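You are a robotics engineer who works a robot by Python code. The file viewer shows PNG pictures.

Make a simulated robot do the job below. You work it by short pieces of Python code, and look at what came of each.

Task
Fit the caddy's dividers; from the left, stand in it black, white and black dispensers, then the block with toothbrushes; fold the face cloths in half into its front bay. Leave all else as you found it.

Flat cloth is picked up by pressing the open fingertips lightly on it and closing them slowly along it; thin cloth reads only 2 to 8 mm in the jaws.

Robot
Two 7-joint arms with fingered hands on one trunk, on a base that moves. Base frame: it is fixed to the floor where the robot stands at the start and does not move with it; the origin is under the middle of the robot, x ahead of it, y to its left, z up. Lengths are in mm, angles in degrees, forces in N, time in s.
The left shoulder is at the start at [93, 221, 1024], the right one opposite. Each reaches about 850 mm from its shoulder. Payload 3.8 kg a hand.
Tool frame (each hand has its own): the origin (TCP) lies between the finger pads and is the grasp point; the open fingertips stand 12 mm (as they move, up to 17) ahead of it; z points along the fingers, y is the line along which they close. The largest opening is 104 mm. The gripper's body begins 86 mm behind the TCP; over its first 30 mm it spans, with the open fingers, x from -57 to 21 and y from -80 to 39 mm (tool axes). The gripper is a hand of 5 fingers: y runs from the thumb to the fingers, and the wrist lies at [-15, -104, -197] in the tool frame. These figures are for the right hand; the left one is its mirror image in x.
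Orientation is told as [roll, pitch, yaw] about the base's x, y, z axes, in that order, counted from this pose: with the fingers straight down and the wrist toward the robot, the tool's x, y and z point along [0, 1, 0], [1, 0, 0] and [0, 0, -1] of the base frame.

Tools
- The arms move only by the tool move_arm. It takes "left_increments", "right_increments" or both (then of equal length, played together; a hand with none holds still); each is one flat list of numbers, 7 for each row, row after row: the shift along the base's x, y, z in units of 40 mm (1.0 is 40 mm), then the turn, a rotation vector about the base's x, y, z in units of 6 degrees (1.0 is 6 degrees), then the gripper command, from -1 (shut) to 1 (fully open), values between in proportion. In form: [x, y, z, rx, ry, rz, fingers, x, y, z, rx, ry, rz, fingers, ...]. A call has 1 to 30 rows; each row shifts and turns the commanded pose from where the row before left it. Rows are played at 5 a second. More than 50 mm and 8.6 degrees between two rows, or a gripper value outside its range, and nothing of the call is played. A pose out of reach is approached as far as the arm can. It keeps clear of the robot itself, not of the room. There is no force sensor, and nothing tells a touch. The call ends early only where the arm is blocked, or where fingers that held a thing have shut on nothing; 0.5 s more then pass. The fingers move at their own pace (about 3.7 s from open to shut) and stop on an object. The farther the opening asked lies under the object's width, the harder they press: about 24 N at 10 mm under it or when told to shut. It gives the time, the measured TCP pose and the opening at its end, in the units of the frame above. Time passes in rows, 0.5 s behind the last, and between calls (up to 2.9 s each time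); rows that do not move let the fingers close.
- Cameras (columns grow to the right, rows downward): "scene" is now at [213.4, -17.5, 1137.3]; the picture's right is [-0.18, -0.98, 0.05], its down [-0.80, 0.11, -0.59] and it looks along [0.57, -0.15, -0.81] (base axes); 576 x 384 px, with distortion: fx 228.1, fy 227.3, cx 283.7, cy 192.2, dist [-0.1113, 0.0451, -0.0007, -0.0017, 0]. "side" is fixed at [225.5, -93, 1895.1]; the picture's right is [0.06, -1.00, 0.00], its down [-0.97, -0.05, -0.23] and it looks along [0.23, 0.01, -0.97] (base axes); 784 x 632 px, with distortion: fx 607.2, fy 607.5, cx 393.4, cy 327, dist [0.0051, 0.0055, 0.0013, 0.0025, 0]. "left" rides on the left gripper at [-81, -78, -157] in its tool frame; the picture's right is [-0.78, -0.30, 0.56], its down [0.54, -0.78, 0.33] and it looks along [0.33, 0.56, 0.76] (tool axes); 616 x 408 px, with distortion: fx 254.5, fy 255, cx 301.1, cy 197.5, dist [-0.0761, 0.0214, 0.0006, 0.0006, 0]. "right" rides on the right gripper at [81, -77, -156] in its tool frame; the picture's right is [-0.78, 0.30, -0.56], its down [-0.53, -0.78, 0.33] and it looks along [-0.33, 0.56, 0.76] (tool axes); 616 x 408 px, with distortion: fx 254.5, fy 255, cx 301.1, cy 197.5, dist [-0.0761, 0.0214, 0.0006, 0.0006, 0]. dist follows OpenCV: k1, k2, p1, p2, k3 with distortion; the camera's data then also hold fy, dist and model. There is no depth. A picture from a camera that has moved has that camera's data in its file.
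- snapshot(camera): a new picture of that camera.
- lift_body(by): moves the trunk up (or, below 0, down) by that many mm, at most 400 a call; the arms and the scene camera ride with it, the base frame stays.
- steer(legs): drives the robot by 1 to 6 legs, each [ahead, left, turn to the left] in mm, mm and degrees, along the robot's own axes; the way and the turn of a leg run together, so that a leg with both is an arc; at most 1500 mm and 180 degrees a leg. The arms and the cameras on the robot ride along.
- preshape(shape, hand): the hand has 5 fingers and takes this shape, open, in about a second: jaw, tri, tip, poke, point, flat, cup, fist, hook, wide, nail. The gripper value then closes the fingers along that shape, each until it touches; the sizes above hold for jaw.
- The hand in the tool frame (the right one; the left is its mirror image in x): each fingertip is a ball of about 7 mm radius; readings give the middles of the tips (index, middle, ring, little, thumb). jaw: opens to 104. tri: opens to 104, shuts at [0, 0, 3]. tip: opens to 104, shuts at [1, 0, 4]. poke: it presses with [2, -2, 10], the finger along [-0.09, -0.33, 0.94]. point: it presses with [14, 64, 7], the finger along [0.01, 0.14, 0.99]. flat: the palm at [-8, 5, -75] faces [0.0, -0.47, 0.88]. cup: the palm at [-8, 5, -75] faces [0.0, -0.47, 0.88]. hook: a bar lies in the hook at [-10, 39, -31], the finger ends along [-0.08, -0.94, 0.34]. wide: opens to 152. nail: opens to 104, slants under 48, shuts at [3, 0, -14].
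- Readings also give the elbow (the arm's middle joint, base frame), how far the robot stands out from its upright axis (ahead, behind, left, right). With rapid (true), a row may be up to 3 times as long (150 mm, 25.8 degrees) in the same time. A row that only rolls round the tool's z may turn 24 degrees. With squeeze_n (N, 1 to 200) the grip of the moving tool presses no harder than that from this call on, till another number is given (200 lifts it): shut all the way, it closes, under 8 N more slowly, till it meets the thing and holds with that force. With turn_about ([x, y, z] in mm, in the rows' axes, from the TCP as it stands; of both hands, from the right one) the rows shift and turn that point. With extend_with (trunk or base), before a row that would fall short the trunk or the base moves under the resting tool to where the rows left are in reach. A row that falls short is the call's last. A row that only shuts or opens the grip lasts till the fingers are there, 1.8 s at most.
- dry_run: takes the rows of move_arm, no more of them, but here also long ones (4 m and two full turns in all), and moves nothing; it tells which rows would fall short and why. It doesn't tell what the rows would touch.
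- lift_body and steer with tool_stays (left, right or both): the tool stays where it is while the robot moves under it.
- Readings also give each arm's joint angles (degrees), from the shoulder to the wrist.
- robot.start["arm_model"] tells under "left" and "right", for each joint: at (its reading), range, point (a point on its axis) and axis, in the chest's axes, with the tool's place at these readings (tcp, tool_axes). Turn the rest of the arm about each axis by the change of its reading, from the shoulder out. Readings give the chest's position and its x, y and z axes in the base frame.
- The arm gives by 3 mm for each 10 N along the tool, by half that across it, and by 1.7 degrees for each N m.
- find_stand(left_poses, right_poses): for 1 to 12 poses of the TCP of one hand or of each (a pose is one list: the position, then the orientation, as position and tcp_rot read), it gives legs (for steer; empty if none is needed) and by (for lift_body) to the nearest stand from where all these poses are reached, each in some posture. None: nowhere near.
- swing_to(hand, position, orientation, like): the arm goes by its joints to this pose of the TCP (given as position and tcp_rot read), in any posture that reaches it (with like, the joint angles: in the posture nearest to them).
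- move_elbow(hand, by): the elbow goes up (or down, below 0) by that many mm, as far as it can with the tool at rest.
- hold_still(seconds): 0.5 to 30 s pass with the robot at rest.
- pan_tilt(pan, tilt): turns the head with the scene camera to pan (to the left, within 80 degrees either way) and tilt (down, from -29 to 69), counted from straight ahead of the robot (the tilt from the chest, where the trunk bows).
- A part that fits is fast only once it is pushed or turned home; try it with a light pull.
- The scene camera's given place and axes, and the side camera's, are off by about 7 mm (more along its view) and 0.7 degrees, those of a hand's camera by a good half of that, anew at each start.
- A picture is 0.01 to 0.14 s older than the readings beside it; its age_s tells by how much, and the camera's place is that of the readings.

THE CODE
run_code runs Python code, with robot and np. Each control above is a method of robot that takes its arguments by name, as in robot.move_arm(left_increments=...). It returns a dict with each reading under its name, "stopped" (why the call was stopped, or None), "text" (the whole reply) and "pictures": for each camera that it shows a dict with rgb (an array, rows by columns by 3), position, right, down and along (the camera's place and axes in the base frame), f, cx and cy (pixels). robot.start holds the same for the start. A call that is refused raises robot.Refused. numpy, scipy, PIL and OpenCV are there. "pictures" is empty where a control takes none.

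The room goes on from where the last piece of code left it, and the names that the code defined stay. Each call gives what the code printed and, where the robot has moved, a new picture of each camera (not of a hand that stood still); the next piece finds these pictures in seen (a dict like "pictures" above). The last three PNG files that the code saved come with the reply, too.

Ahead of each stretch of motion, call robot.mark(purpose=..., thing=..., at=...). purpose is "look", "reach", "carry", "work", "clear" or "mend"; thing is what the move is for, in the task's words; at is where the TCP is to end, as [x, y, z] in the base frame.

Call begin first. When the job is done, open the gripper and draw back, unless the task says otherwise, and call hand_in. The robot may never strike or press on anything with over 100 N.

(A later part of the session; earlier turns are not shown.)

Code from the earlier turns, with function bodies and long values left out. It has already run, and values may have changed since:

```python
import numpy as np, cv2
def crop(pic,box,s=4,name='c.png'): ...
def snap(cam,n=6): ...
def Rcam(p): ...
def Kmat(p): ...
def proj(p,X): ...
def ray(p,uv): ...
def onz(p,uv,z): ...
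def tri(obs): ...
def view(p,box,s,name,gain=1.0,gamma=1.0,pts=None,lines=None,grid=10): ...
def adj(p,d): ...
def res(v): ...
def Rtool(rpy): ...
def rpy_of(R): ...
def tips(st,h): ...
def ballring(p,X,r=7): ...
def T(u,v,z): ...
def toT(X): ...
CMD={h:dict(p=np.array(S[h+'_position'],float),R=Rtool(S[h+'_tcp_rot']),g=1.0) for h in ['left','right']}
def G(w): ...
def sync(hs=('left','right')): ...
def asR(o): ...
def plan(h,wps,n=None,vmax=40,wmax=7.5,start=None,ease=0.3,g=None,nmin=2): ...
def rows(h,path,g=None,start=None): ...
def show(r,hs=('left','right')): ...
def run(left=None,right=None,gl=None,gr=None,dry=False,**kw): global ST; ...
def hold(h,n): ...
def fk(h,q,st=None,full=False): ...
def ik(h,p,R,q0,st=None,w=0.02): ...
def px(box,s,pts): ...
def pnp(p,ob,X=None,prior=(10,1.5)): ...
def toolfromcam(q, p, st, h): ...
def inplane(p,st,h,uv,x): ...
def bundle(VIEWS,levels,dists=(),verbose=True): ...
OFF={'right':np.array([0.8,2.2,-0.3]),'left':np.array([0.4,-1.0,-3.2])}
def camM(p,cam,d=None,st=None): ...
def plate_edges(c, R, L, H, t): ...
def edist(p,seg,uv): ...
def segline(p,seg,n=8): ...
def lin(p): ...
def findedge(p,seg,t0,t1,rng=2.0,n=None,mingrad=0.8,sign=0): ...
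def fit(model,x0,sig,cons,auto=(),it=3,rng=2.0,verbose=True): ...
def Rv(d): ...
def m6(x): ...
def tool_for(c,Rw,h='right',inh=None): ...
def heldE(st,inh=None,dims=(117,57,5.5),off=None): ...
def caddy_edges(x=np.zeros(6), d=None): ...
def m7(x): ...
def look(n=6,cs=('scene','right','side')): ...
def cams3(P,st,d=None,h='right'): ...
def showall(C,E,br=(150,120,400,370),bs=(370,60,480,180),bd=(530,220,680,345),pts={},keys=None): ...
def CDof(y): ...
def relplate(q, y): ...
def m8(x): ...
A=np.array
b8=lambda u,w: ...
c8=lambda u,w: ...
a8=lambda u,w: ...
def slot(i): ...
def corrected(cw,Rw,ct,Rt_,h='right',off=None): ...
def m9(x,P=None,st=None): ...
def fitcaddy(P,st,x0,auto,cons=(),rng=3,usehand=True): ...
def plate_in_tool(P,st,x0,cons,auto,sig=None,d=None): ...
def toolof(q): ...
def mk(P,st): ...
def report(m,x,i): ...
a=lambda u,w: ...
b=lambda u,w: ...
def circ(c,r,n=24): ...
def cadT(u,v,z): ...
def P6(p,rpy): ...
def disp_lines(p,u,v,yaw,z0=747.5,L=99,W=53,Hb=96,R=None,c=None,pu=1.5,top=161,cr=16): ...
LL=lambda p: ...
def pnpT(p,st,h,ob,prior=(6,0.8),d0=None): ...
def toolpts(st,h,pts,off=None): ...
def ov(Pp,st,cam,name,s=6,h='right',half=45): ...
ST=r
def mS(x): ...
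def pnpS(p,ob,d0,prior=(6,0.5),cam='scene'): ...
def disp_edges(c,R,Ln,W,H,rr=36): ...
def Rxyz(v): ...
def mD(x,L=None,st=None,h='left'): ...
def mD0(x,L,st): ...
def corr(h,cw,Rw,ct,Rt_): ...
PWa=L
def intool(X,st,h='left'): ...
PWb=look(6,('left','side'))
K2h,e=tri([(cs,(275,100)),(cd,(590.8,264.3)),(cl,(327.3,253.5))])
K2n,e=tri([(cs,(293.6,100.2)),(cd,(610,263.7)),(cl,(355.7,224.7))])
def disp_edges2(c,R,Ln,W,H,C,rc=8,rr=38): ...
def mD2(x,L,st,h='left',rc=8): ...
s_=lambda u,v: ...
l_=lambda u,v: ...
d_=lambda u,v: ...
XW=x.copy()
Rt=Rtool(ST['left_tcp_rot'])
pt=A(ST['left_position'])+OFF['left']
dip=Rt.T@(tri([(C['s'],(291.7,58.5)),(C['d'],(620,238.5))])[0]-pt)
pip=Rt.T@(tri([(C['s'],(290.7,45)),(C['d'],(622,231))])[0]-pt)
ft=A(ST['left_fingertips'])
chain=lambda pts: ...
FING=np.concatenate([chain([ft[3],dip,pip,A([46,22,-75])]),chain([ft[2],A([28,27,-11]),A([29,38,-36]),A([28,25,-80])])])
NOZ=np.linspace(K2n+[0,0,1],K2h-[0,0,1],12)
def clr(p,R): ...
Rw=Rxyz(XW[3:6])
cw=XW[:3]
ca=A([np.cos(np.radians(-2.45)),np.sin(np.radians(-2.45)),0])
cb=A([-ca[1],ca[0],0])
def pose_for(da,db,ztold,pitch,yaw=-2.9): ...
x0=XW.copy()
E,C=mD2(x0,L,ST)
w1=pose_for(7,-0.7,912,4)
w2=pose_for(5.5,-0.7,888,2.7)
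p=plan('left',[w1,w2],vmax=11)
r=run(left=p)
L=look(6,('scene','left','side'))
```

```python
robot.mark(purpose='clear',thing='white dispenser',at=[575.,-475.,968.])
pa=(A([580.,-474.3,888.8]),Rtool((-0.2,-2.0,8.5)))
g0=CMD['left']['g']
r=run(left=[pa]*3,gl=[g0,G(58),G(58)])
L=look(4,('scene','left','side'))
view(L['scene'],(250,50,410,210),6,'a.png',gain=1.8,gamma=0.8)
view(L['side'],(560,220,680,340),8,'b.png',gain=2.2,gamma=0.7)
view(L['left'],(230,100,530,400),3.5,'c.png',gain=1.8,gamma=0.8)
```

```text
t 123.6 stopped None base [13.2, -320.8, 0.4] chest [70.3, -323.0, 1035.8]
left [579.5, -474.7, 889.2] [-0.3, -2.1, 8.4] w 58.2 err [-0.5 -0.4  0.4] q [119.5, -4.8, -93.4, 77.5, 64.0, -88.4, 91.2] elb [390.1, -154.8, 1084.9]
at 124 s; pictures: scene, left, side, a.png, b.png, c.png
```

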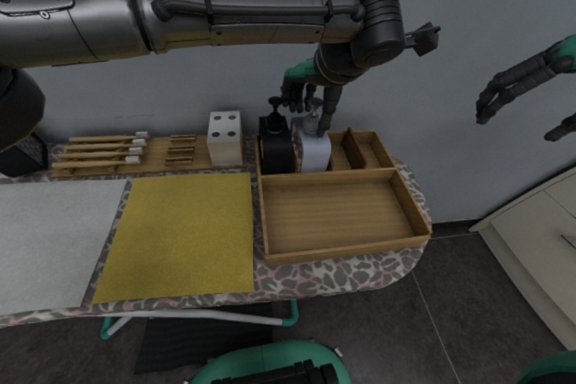

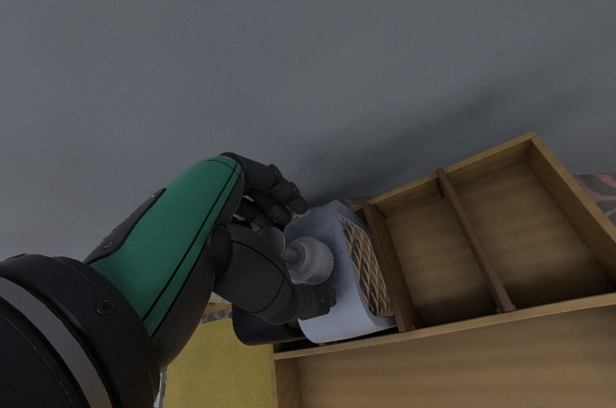

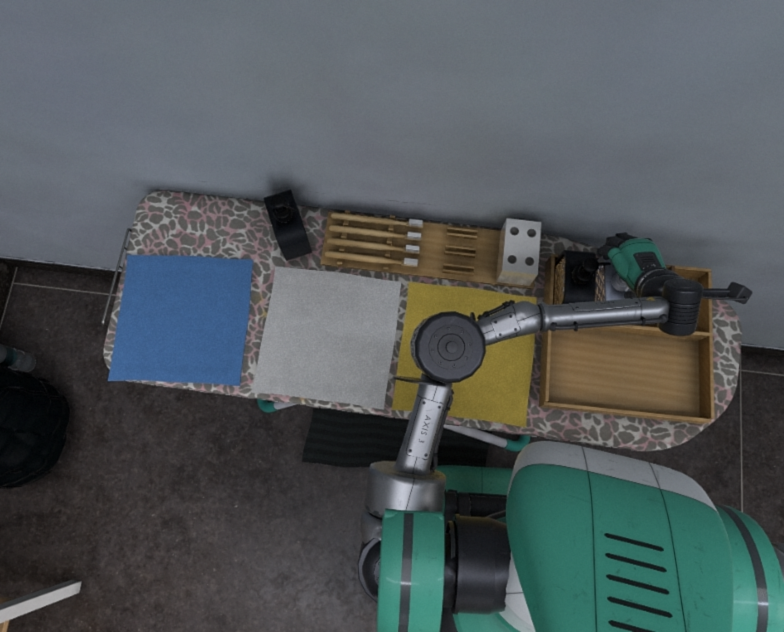

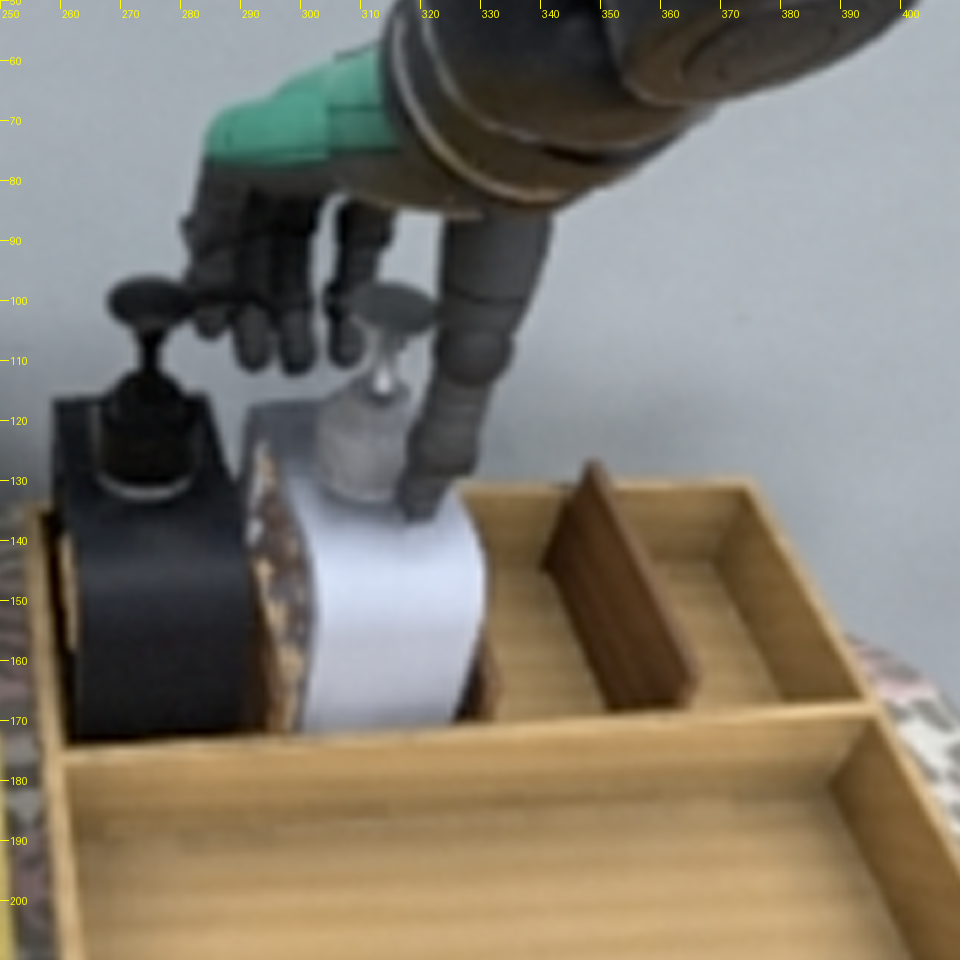

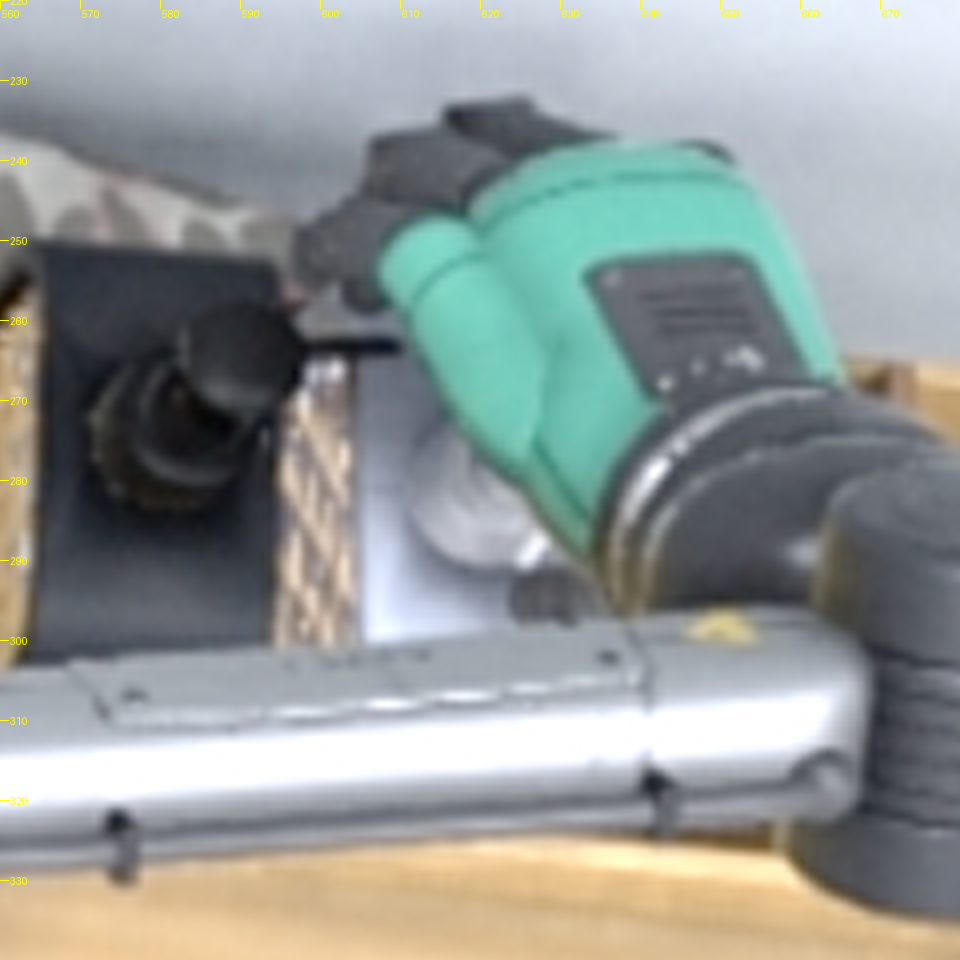

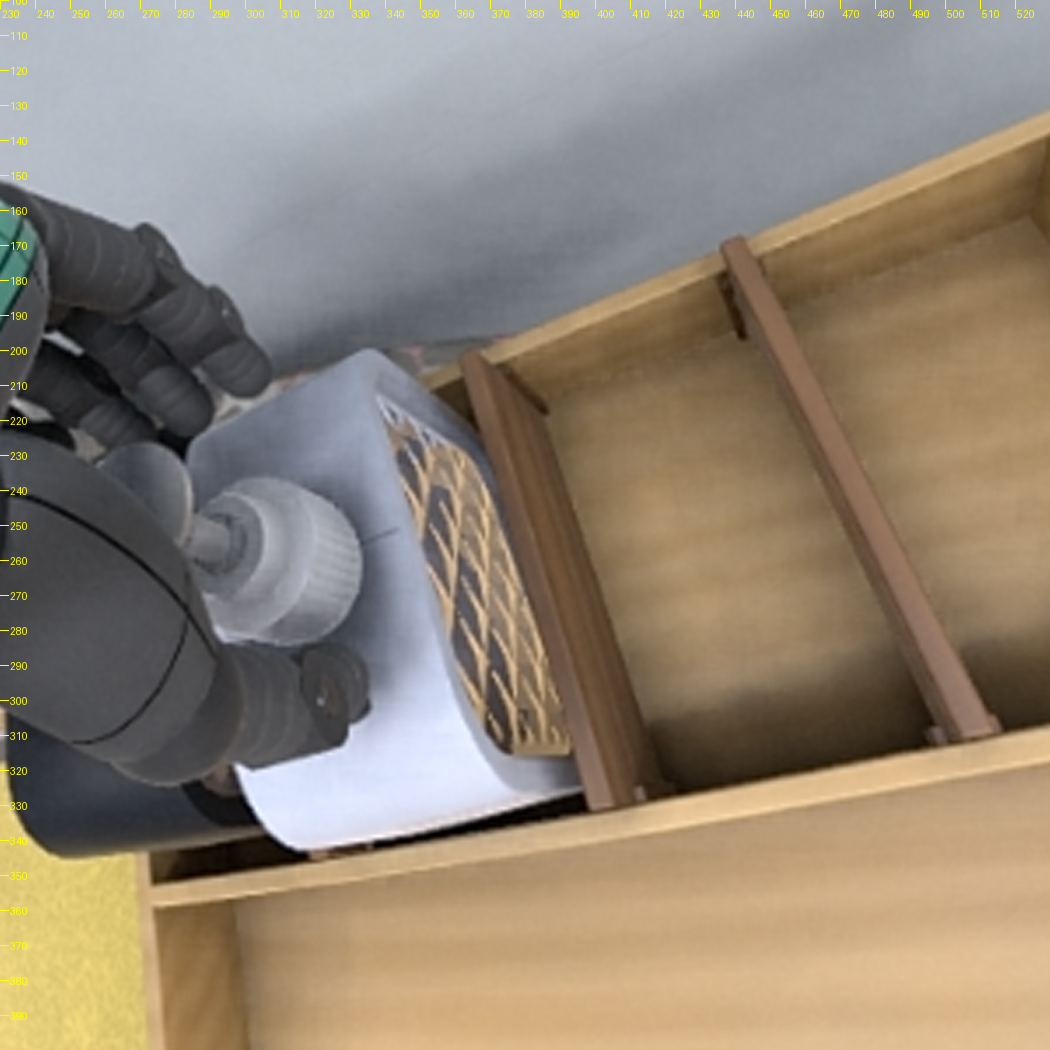

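```python
view(PWb['left'],(365,80,565,280),5,'a.png',gain=3,gamma=0.7)
view(PWa['left'],(385,135,545,295),6,'b.png',gain=3,gamma=0.7)
```

```text
at 124 s; pictures: a.png, b.png
```

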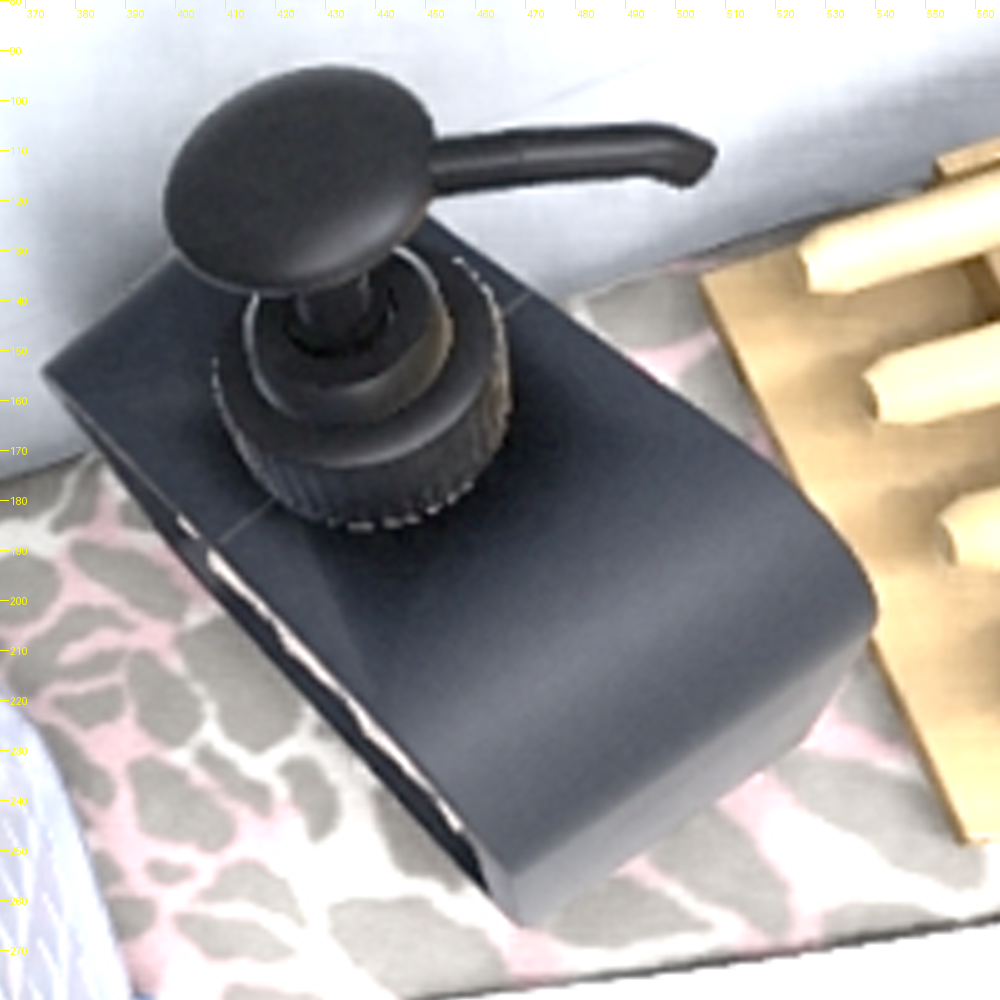

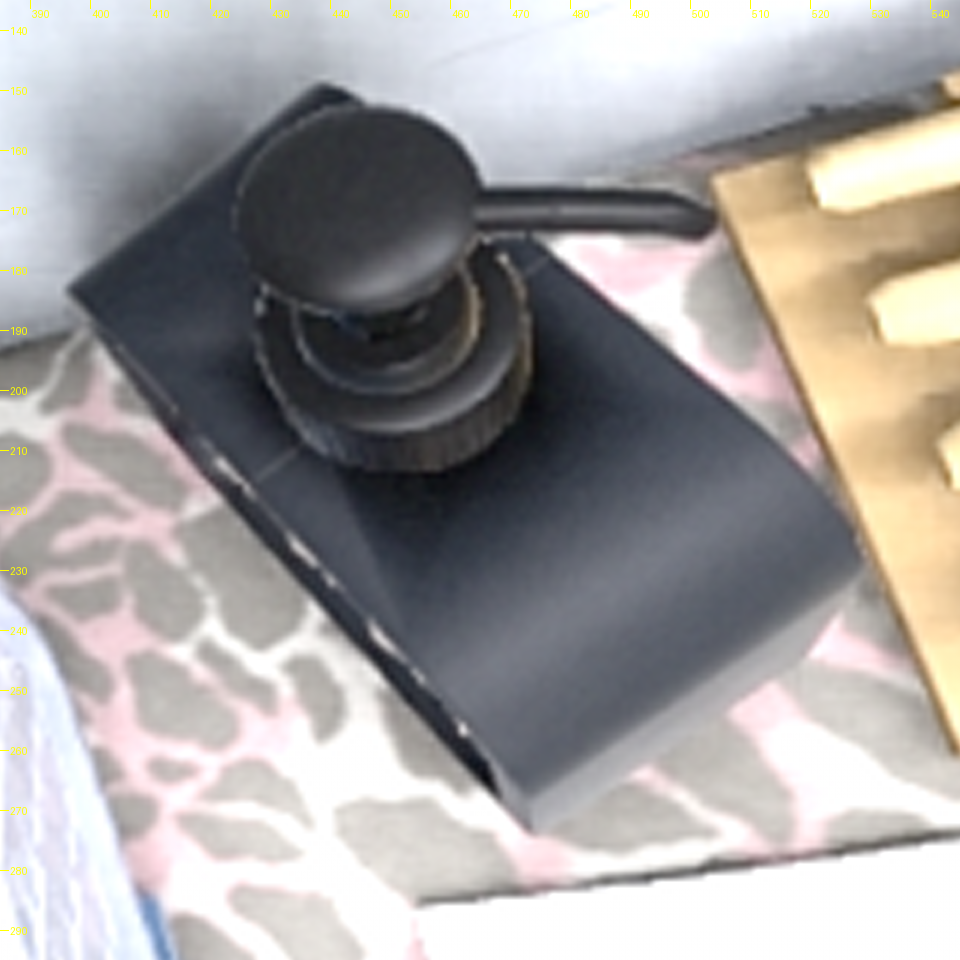

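```python
a_=px((365,80),5,{'h':(300,180),'n':(703,168),'bl':(42,374),'fl':(525,926),'fr':(795,748),'sl':(221,541),'sr':(531,293)})
b_=px((385,135),6,{'h':(358,208),'n':(707,224),'bl':(66,290),'fl':(533,832),'fr':(805,657),'sl':(254,477),'sr':(549,257)})
K1={}
for k in a_:
    K1[k],e=tri([(PWb['left'],a_[k]),(PWa['left'],b_[k])]); print(k,np.round(K1[k],1),np.round(e,1).tolist())
ang=lambda v: np.degrees(np.arctan2(v[1],v[0]))
zt=856
sl,sr,bl=[onz(PWb['left'],a_[k],zt) for k in('sl','sr','bl')]
print('seam',sl,sr,np.linalg.norm(sl-sr),'yaw',ang(sl-sr)-90,ang(bl-sl),'mid',(sl+sr)/2)
print('nozzle dir',ang(K1['n']-K1['h']),np.linalg.norm((K1['n']-K1['h'])[:2]))
print('head at 920',onz(PWb['left'],a_['h'],920),onz(PWa['left'],b_['h'],920))
```

```text
h [667.4 135.2 919.5] [[0.4, -0.2], [-0.3, 0.1]]
n [655.1 103.4 913. ] [[0.5, -0.1], [-0.4, 0.0]]
bl [704.7 179.6 849. ] [[0.3, -0.2], [-0.3, 0.2]]
fl [609.6 138.4 778.9] [[0.1, -0.0], [-0.1, 0.0]]
fr [633.9  85.6 750. ] [[0.8, 0.2], [-0.6, -0.2]]
sl [658.9 159.2 860.2] [[0.2, -0.1], [-0.2, 0.1]]
sr [677.2 111.8 863.5] [[0.2, -0.0], [-0.2, 0.0]]
seam [660.7 159.8 856. ] [681.5 110.6 856. ] 53.44093055766425 yaw 22.90819731781866 25.609755479312852 mid [671.1 135.2 856. ]
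nozzle dir -111.21371095908194 34.17072581673419
head at 920 [667.  135.5 920. ] [667.2 135.1 920. ]
at 124 s; pictures: none, as the robot has not moved
```

```python
p0=CMD['left']['p'].copy()
RK=Rtool((0,0,7.5)); gK=A([667.3,135.3,920])-RK@A([-0.7,0.5,-39.7]); print(gK)
up=plan('left',[(p0+[-6,-2,25],None),(p0+[-7,-2,80],None)],vmax=28)
r=run(left=up)
S_=look(6,('scene','left'))
view(S_['scene'],(250,50,410,210),6,'a.png',gain=1.8,gamma=0.8)
```

```text
[666.7 135.9 880.3]
t 125.2 stopped None base [13.3, -320.8, 0.4] chest [70.1, -323.0, 1036.3]
left [571.9, -476.8, 969.2] [-0.3, -2.0, 8.3] w 58.2 err [-1.1 -0.5  0.4] q [126.1, -5.9, -87.4, 73.5, 69.1, -93.6, 85.7] elb [379.0, -160.1, 1121.1]
at 125 s; pictures: scene, left, side, a.png
```

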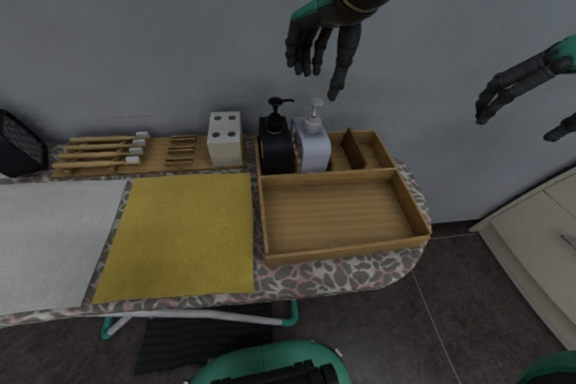

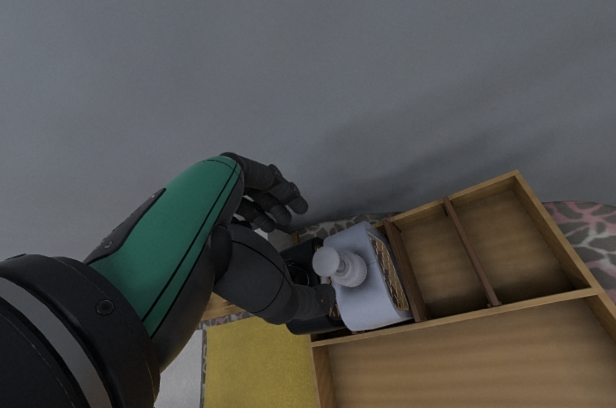

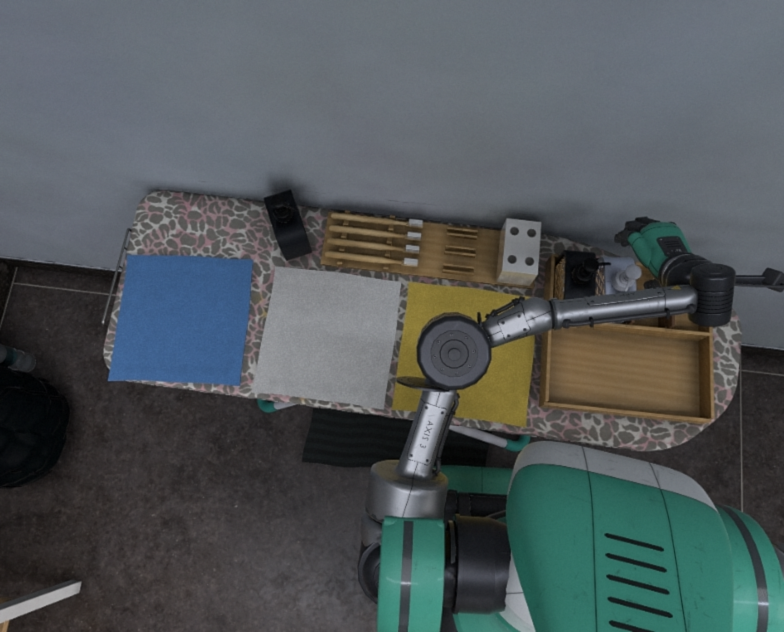

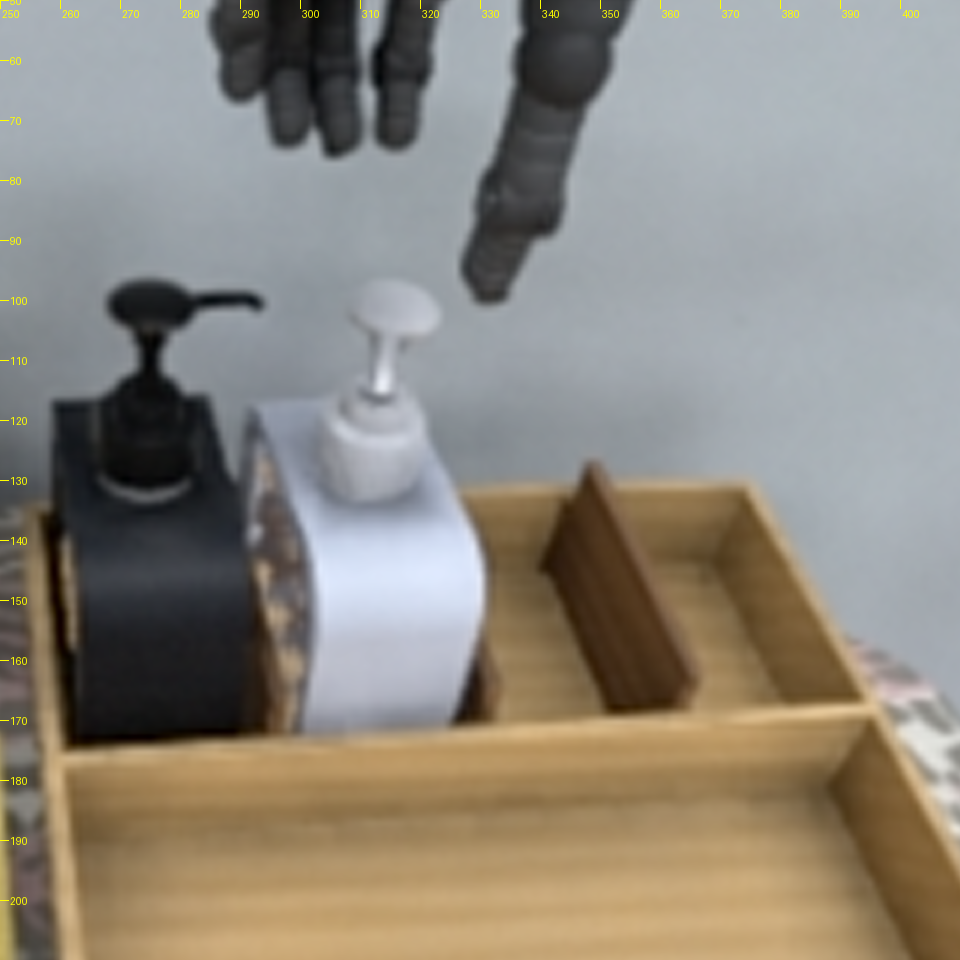

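```python
robot.mark(purpose='reach',thing='black dispenser',at=[float(x) for x in gK])
p=plan('left',[([580,-330,982],(0,0,7.5)),([635,40,982],None),(gK+[-2,-3,80],None),(gK+[0,0,55],None),(gK+[0,0,22],None)],vmax=46,ease=0.25)
print(len(p)); print(np.round([x[0] for x in p[-9:]]).tolist())
r=run(left=p,gl=G(53))
L=look(6,('left','side'))
view(L['left'],(200,120,460,380),4,'a.png',gain=3,gamma=0.6)
for z in (918,920,922): print(intool(onz(L['left'],(290,240),z),ST))
```

```text
22
[[623.0, -16.0, 982.0], [631.0, 24.0, 982.0], [642.0, 66.0, 981.0], [656.0, 112.0, 972.0], [665.0, 133.0, 961.0], [667.0, 136.0, 936.0], [667.0, 136.0, 917.0], [667.0, 136.0, 906.0], [667.0, 136.0, 902.0]]
t 130.1 stopped None base [13.3, -320.8, 0.4] chest [70.6, -323.0, 1034.8]
left [665.9, 135.3, 902.4] [0.0, -0.1, 7.3] w 53.2 err [-0.8 -0.6  0.1] q [113.0, 69.2, -85.1, 78.9, 78.9, -65.2, 18.3] elb [237.0, 161.0, 1039.0]
[ -0.3  -0.2 -15.6]
[ -1.4  -1.3 -17.6]
[ -2.6  -2.4 -19.6]
at 130 s; pictures: scene, left, side, a.png
```

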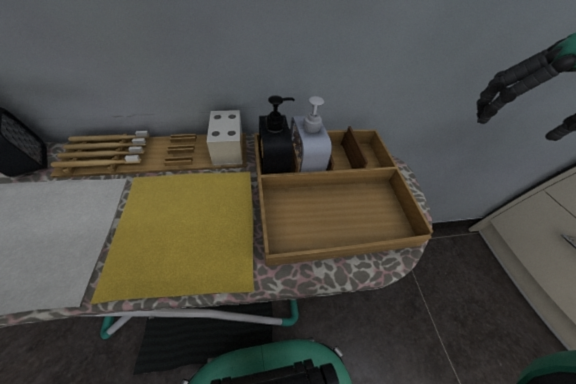

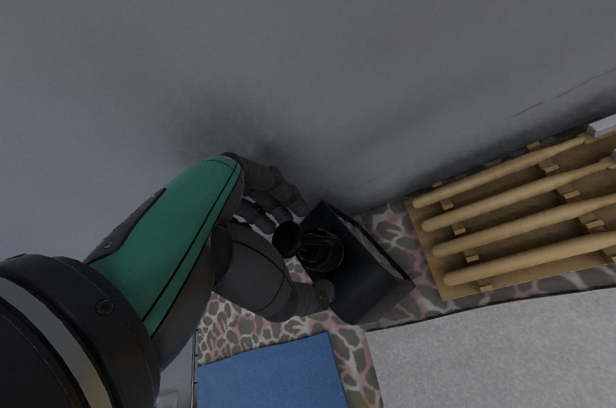

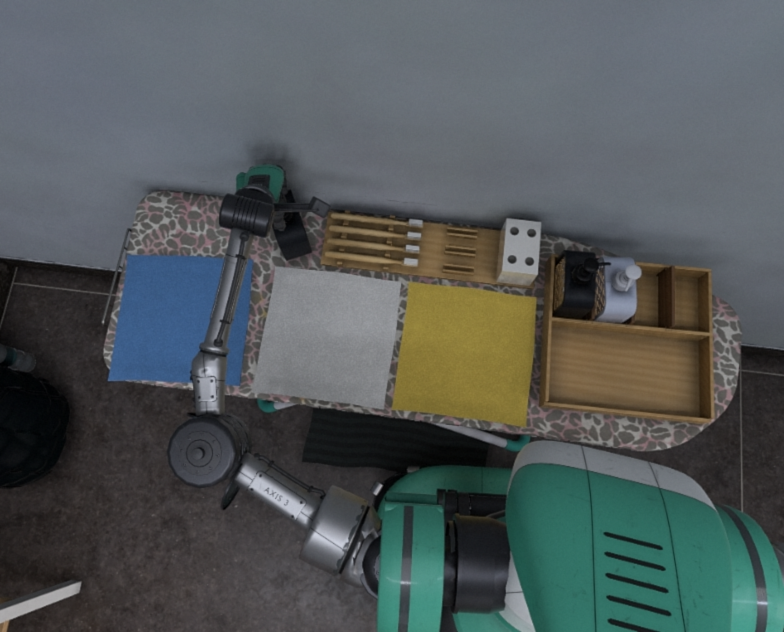

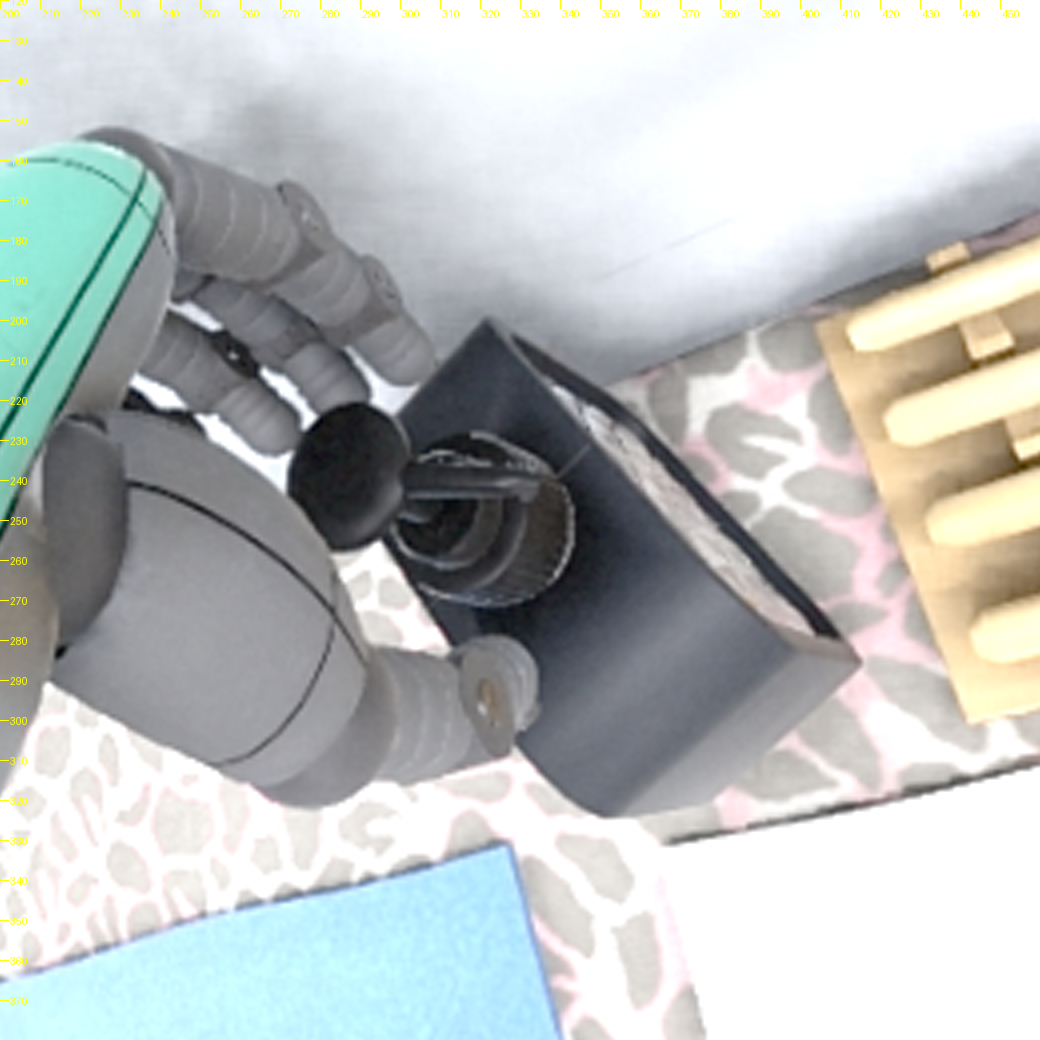

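```python
PK1a=L; SK1a=ST
print(intool(onz(L['left'],(287.3,239),920),ST))
p=plan('left',[(gK+[0,0,0.4],None)],n=3)
g0=CMD['left']['g']
r=run(left=p+[p[-1]]*2,gl=[g0]*3+[G(18)]*2); print(r['left_fingertips'])
PK1b=look(4,('left','side')); SK1b=ST
view(PK1b['left'],(200,120,460,380),4,'a.png',gain=3,gamma=0.6)
```

```text
[  0.4   0.5 -17.6]
t 132.5 stopped None base [13.3, -320.8, 0.4] chest [70.7, -323.0, 1034.7]
left [665.9, 136.0, 880.2] [0.0, -0.1, 7.3] w 25.7 err [-0.8  0.1 -0.5] q [110.6, 70.0, -85.5, 79.8, 78.3, -62.4, 19.1] elb [233.9, 162.9, 1033.0]
[[-6.1, 22.1, 4.5], [10.7, 19.6, 3.7], [27.2, 13.8, -0.5], [42.9, 16.7, -11.9], [-0.1, -21.0, 2.8]]
at 132 s; pictures: scene, left, side, a.png
```

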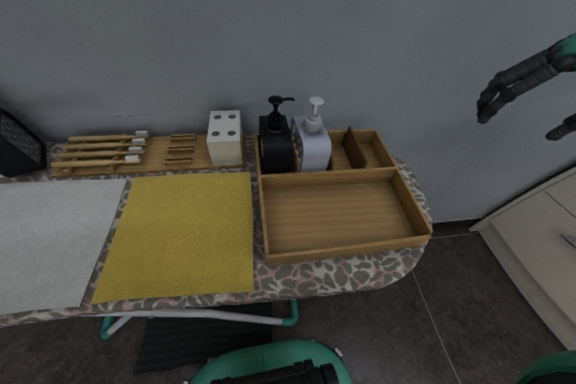

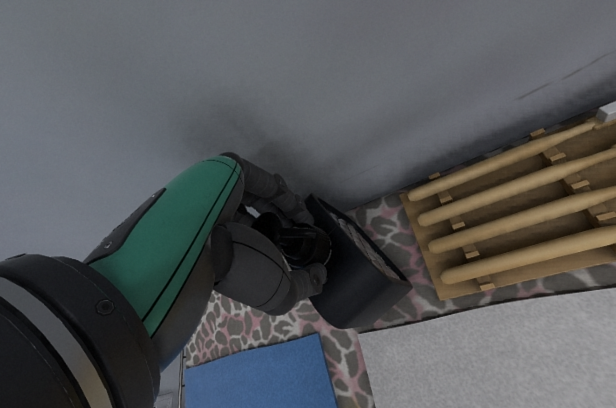

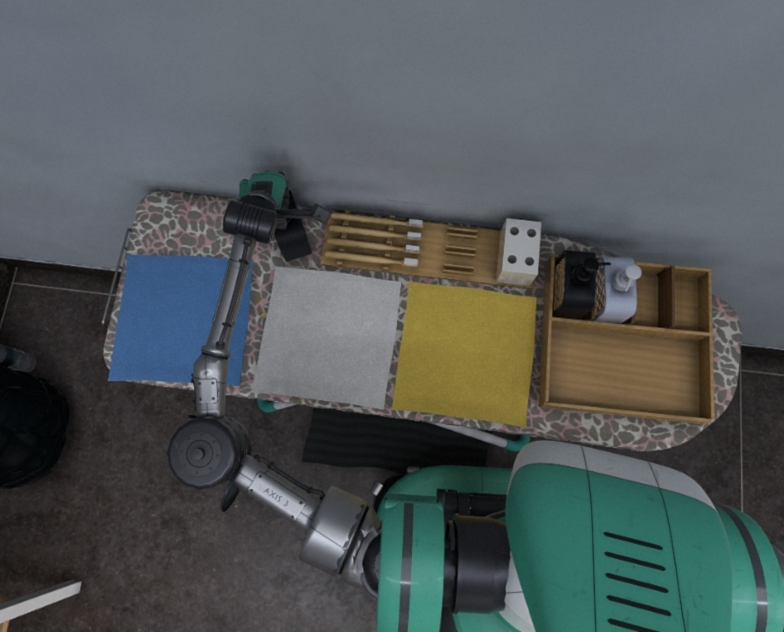

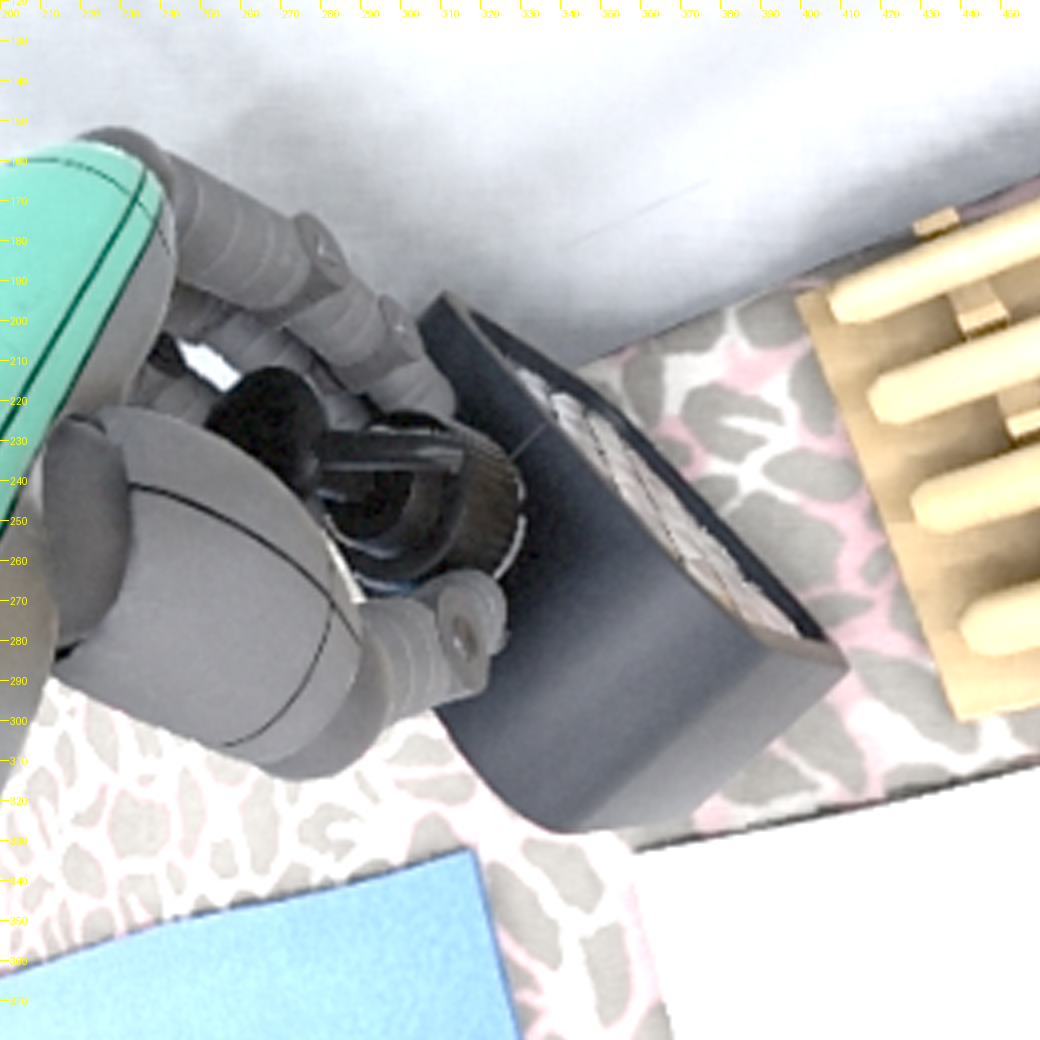

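```python
p0=CMD['left']['p'].copy()
hov=A([570,-548.,959.])
robot.mark(purpose='carry',thing='black dispenser',at=[571.,-543.,887.])
p=plan('left',[(p0+[-3,2,30],None),(p0+[-55,0,72],None),([535,40,974],(0,0,-3)),([485,-200,975],(0,-0.5,-15)),([463,-455,975],(0,-0.8,-18.3)),([478,-538,972],None),([520,-550,966],None),(hov,None)],vmax=46,ease=0.22)
print(len(p)); print(np.round([x[0] for x in p]).tolist())
r=run(left=p,dry=True)
if 'every row' in r['text']:
    r=run(left=p); print(r['left_fingertips'])
    L=look(8,('scene','left','side'))
    view(L['scene'],(240,20,440,220),5,'a.png',gain=2.2,gamma=0.7)
    view(L['left'],(250,100,550,400),3.5,'b.png',gain=2.2,gamma=0.7)
    view(L['side'],(580,200,760,380),5,'c.png',gain=2.2,gamma=0.7)
```

```text
28
[[667.0, 136.0, 884.0], [666.0, 137.0, 895.0], [664.0, 138.0, 911.0], [651.0, 138.0, 929.0], [623.0, 137.0, 948.0], [595.0, 129.0, 959.0], [566.0, 98.0, 968.0], [542.0, 57.0, 973.0], [528.0, 20.0, 974.0], [517.0, -18.0, 974.0], [507.0, -58.0, 975.0], [499.0, -100.0, 975.0], [493.0, -142.0, 975.0], [487.0, -184.0, 975.0], [482.0, -225.0, 975.0], [477.0, -266.0, 975.0], [472.0, -307.0, 975.0], [468.0, -349.0, 975.0], [465.0, -390.0, 975.0], [463.0, -431.0, 975.0], [464.0, -473.0, 975.0], [471.0, -520.0, 973.0], [484.0, -542.0, 971.0], [517.0, -550.0, 966.0], [540.0, -550.0, 963.0], [557.0, -549.0, 961.0], [567.0, -548.0, 959.0], [570.0, -548.0, 959.0]]
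every row is in reach
left fingertips at the last pose, as now bent (base frame): [[588.0, -561.0, 955.0], [592.0, -544.0, 956.0], [591.0, -527.0, 960.0], [599.0, -513.0, 972.0], [549.0, -542.0, 957.0]]
t 138.4 stopped None base [13.2, -320.8, 0.4] chest [70.1, -323.2, 1036.1]
left [569.3, -548.9, 958.9] [0.1, -0.8, -18.2] w 25.4 err [-0.7 -0.9 -0.1] q [126.7, -11.7, -89.9, 64.7, 76.2, -75.4, 61.8] elb [371.1, -189.1, 1119.0]
[[-5.9, 20.6, 4.3], [11.3, 19.3, 3.3], [27.2, 13.8, -0.5], [42.9, 16.7, -11.9], [-0.9, -22.4, 2.2]]
at 138 s; pictures: scene, left, side, a.png, b.png, c.png
```

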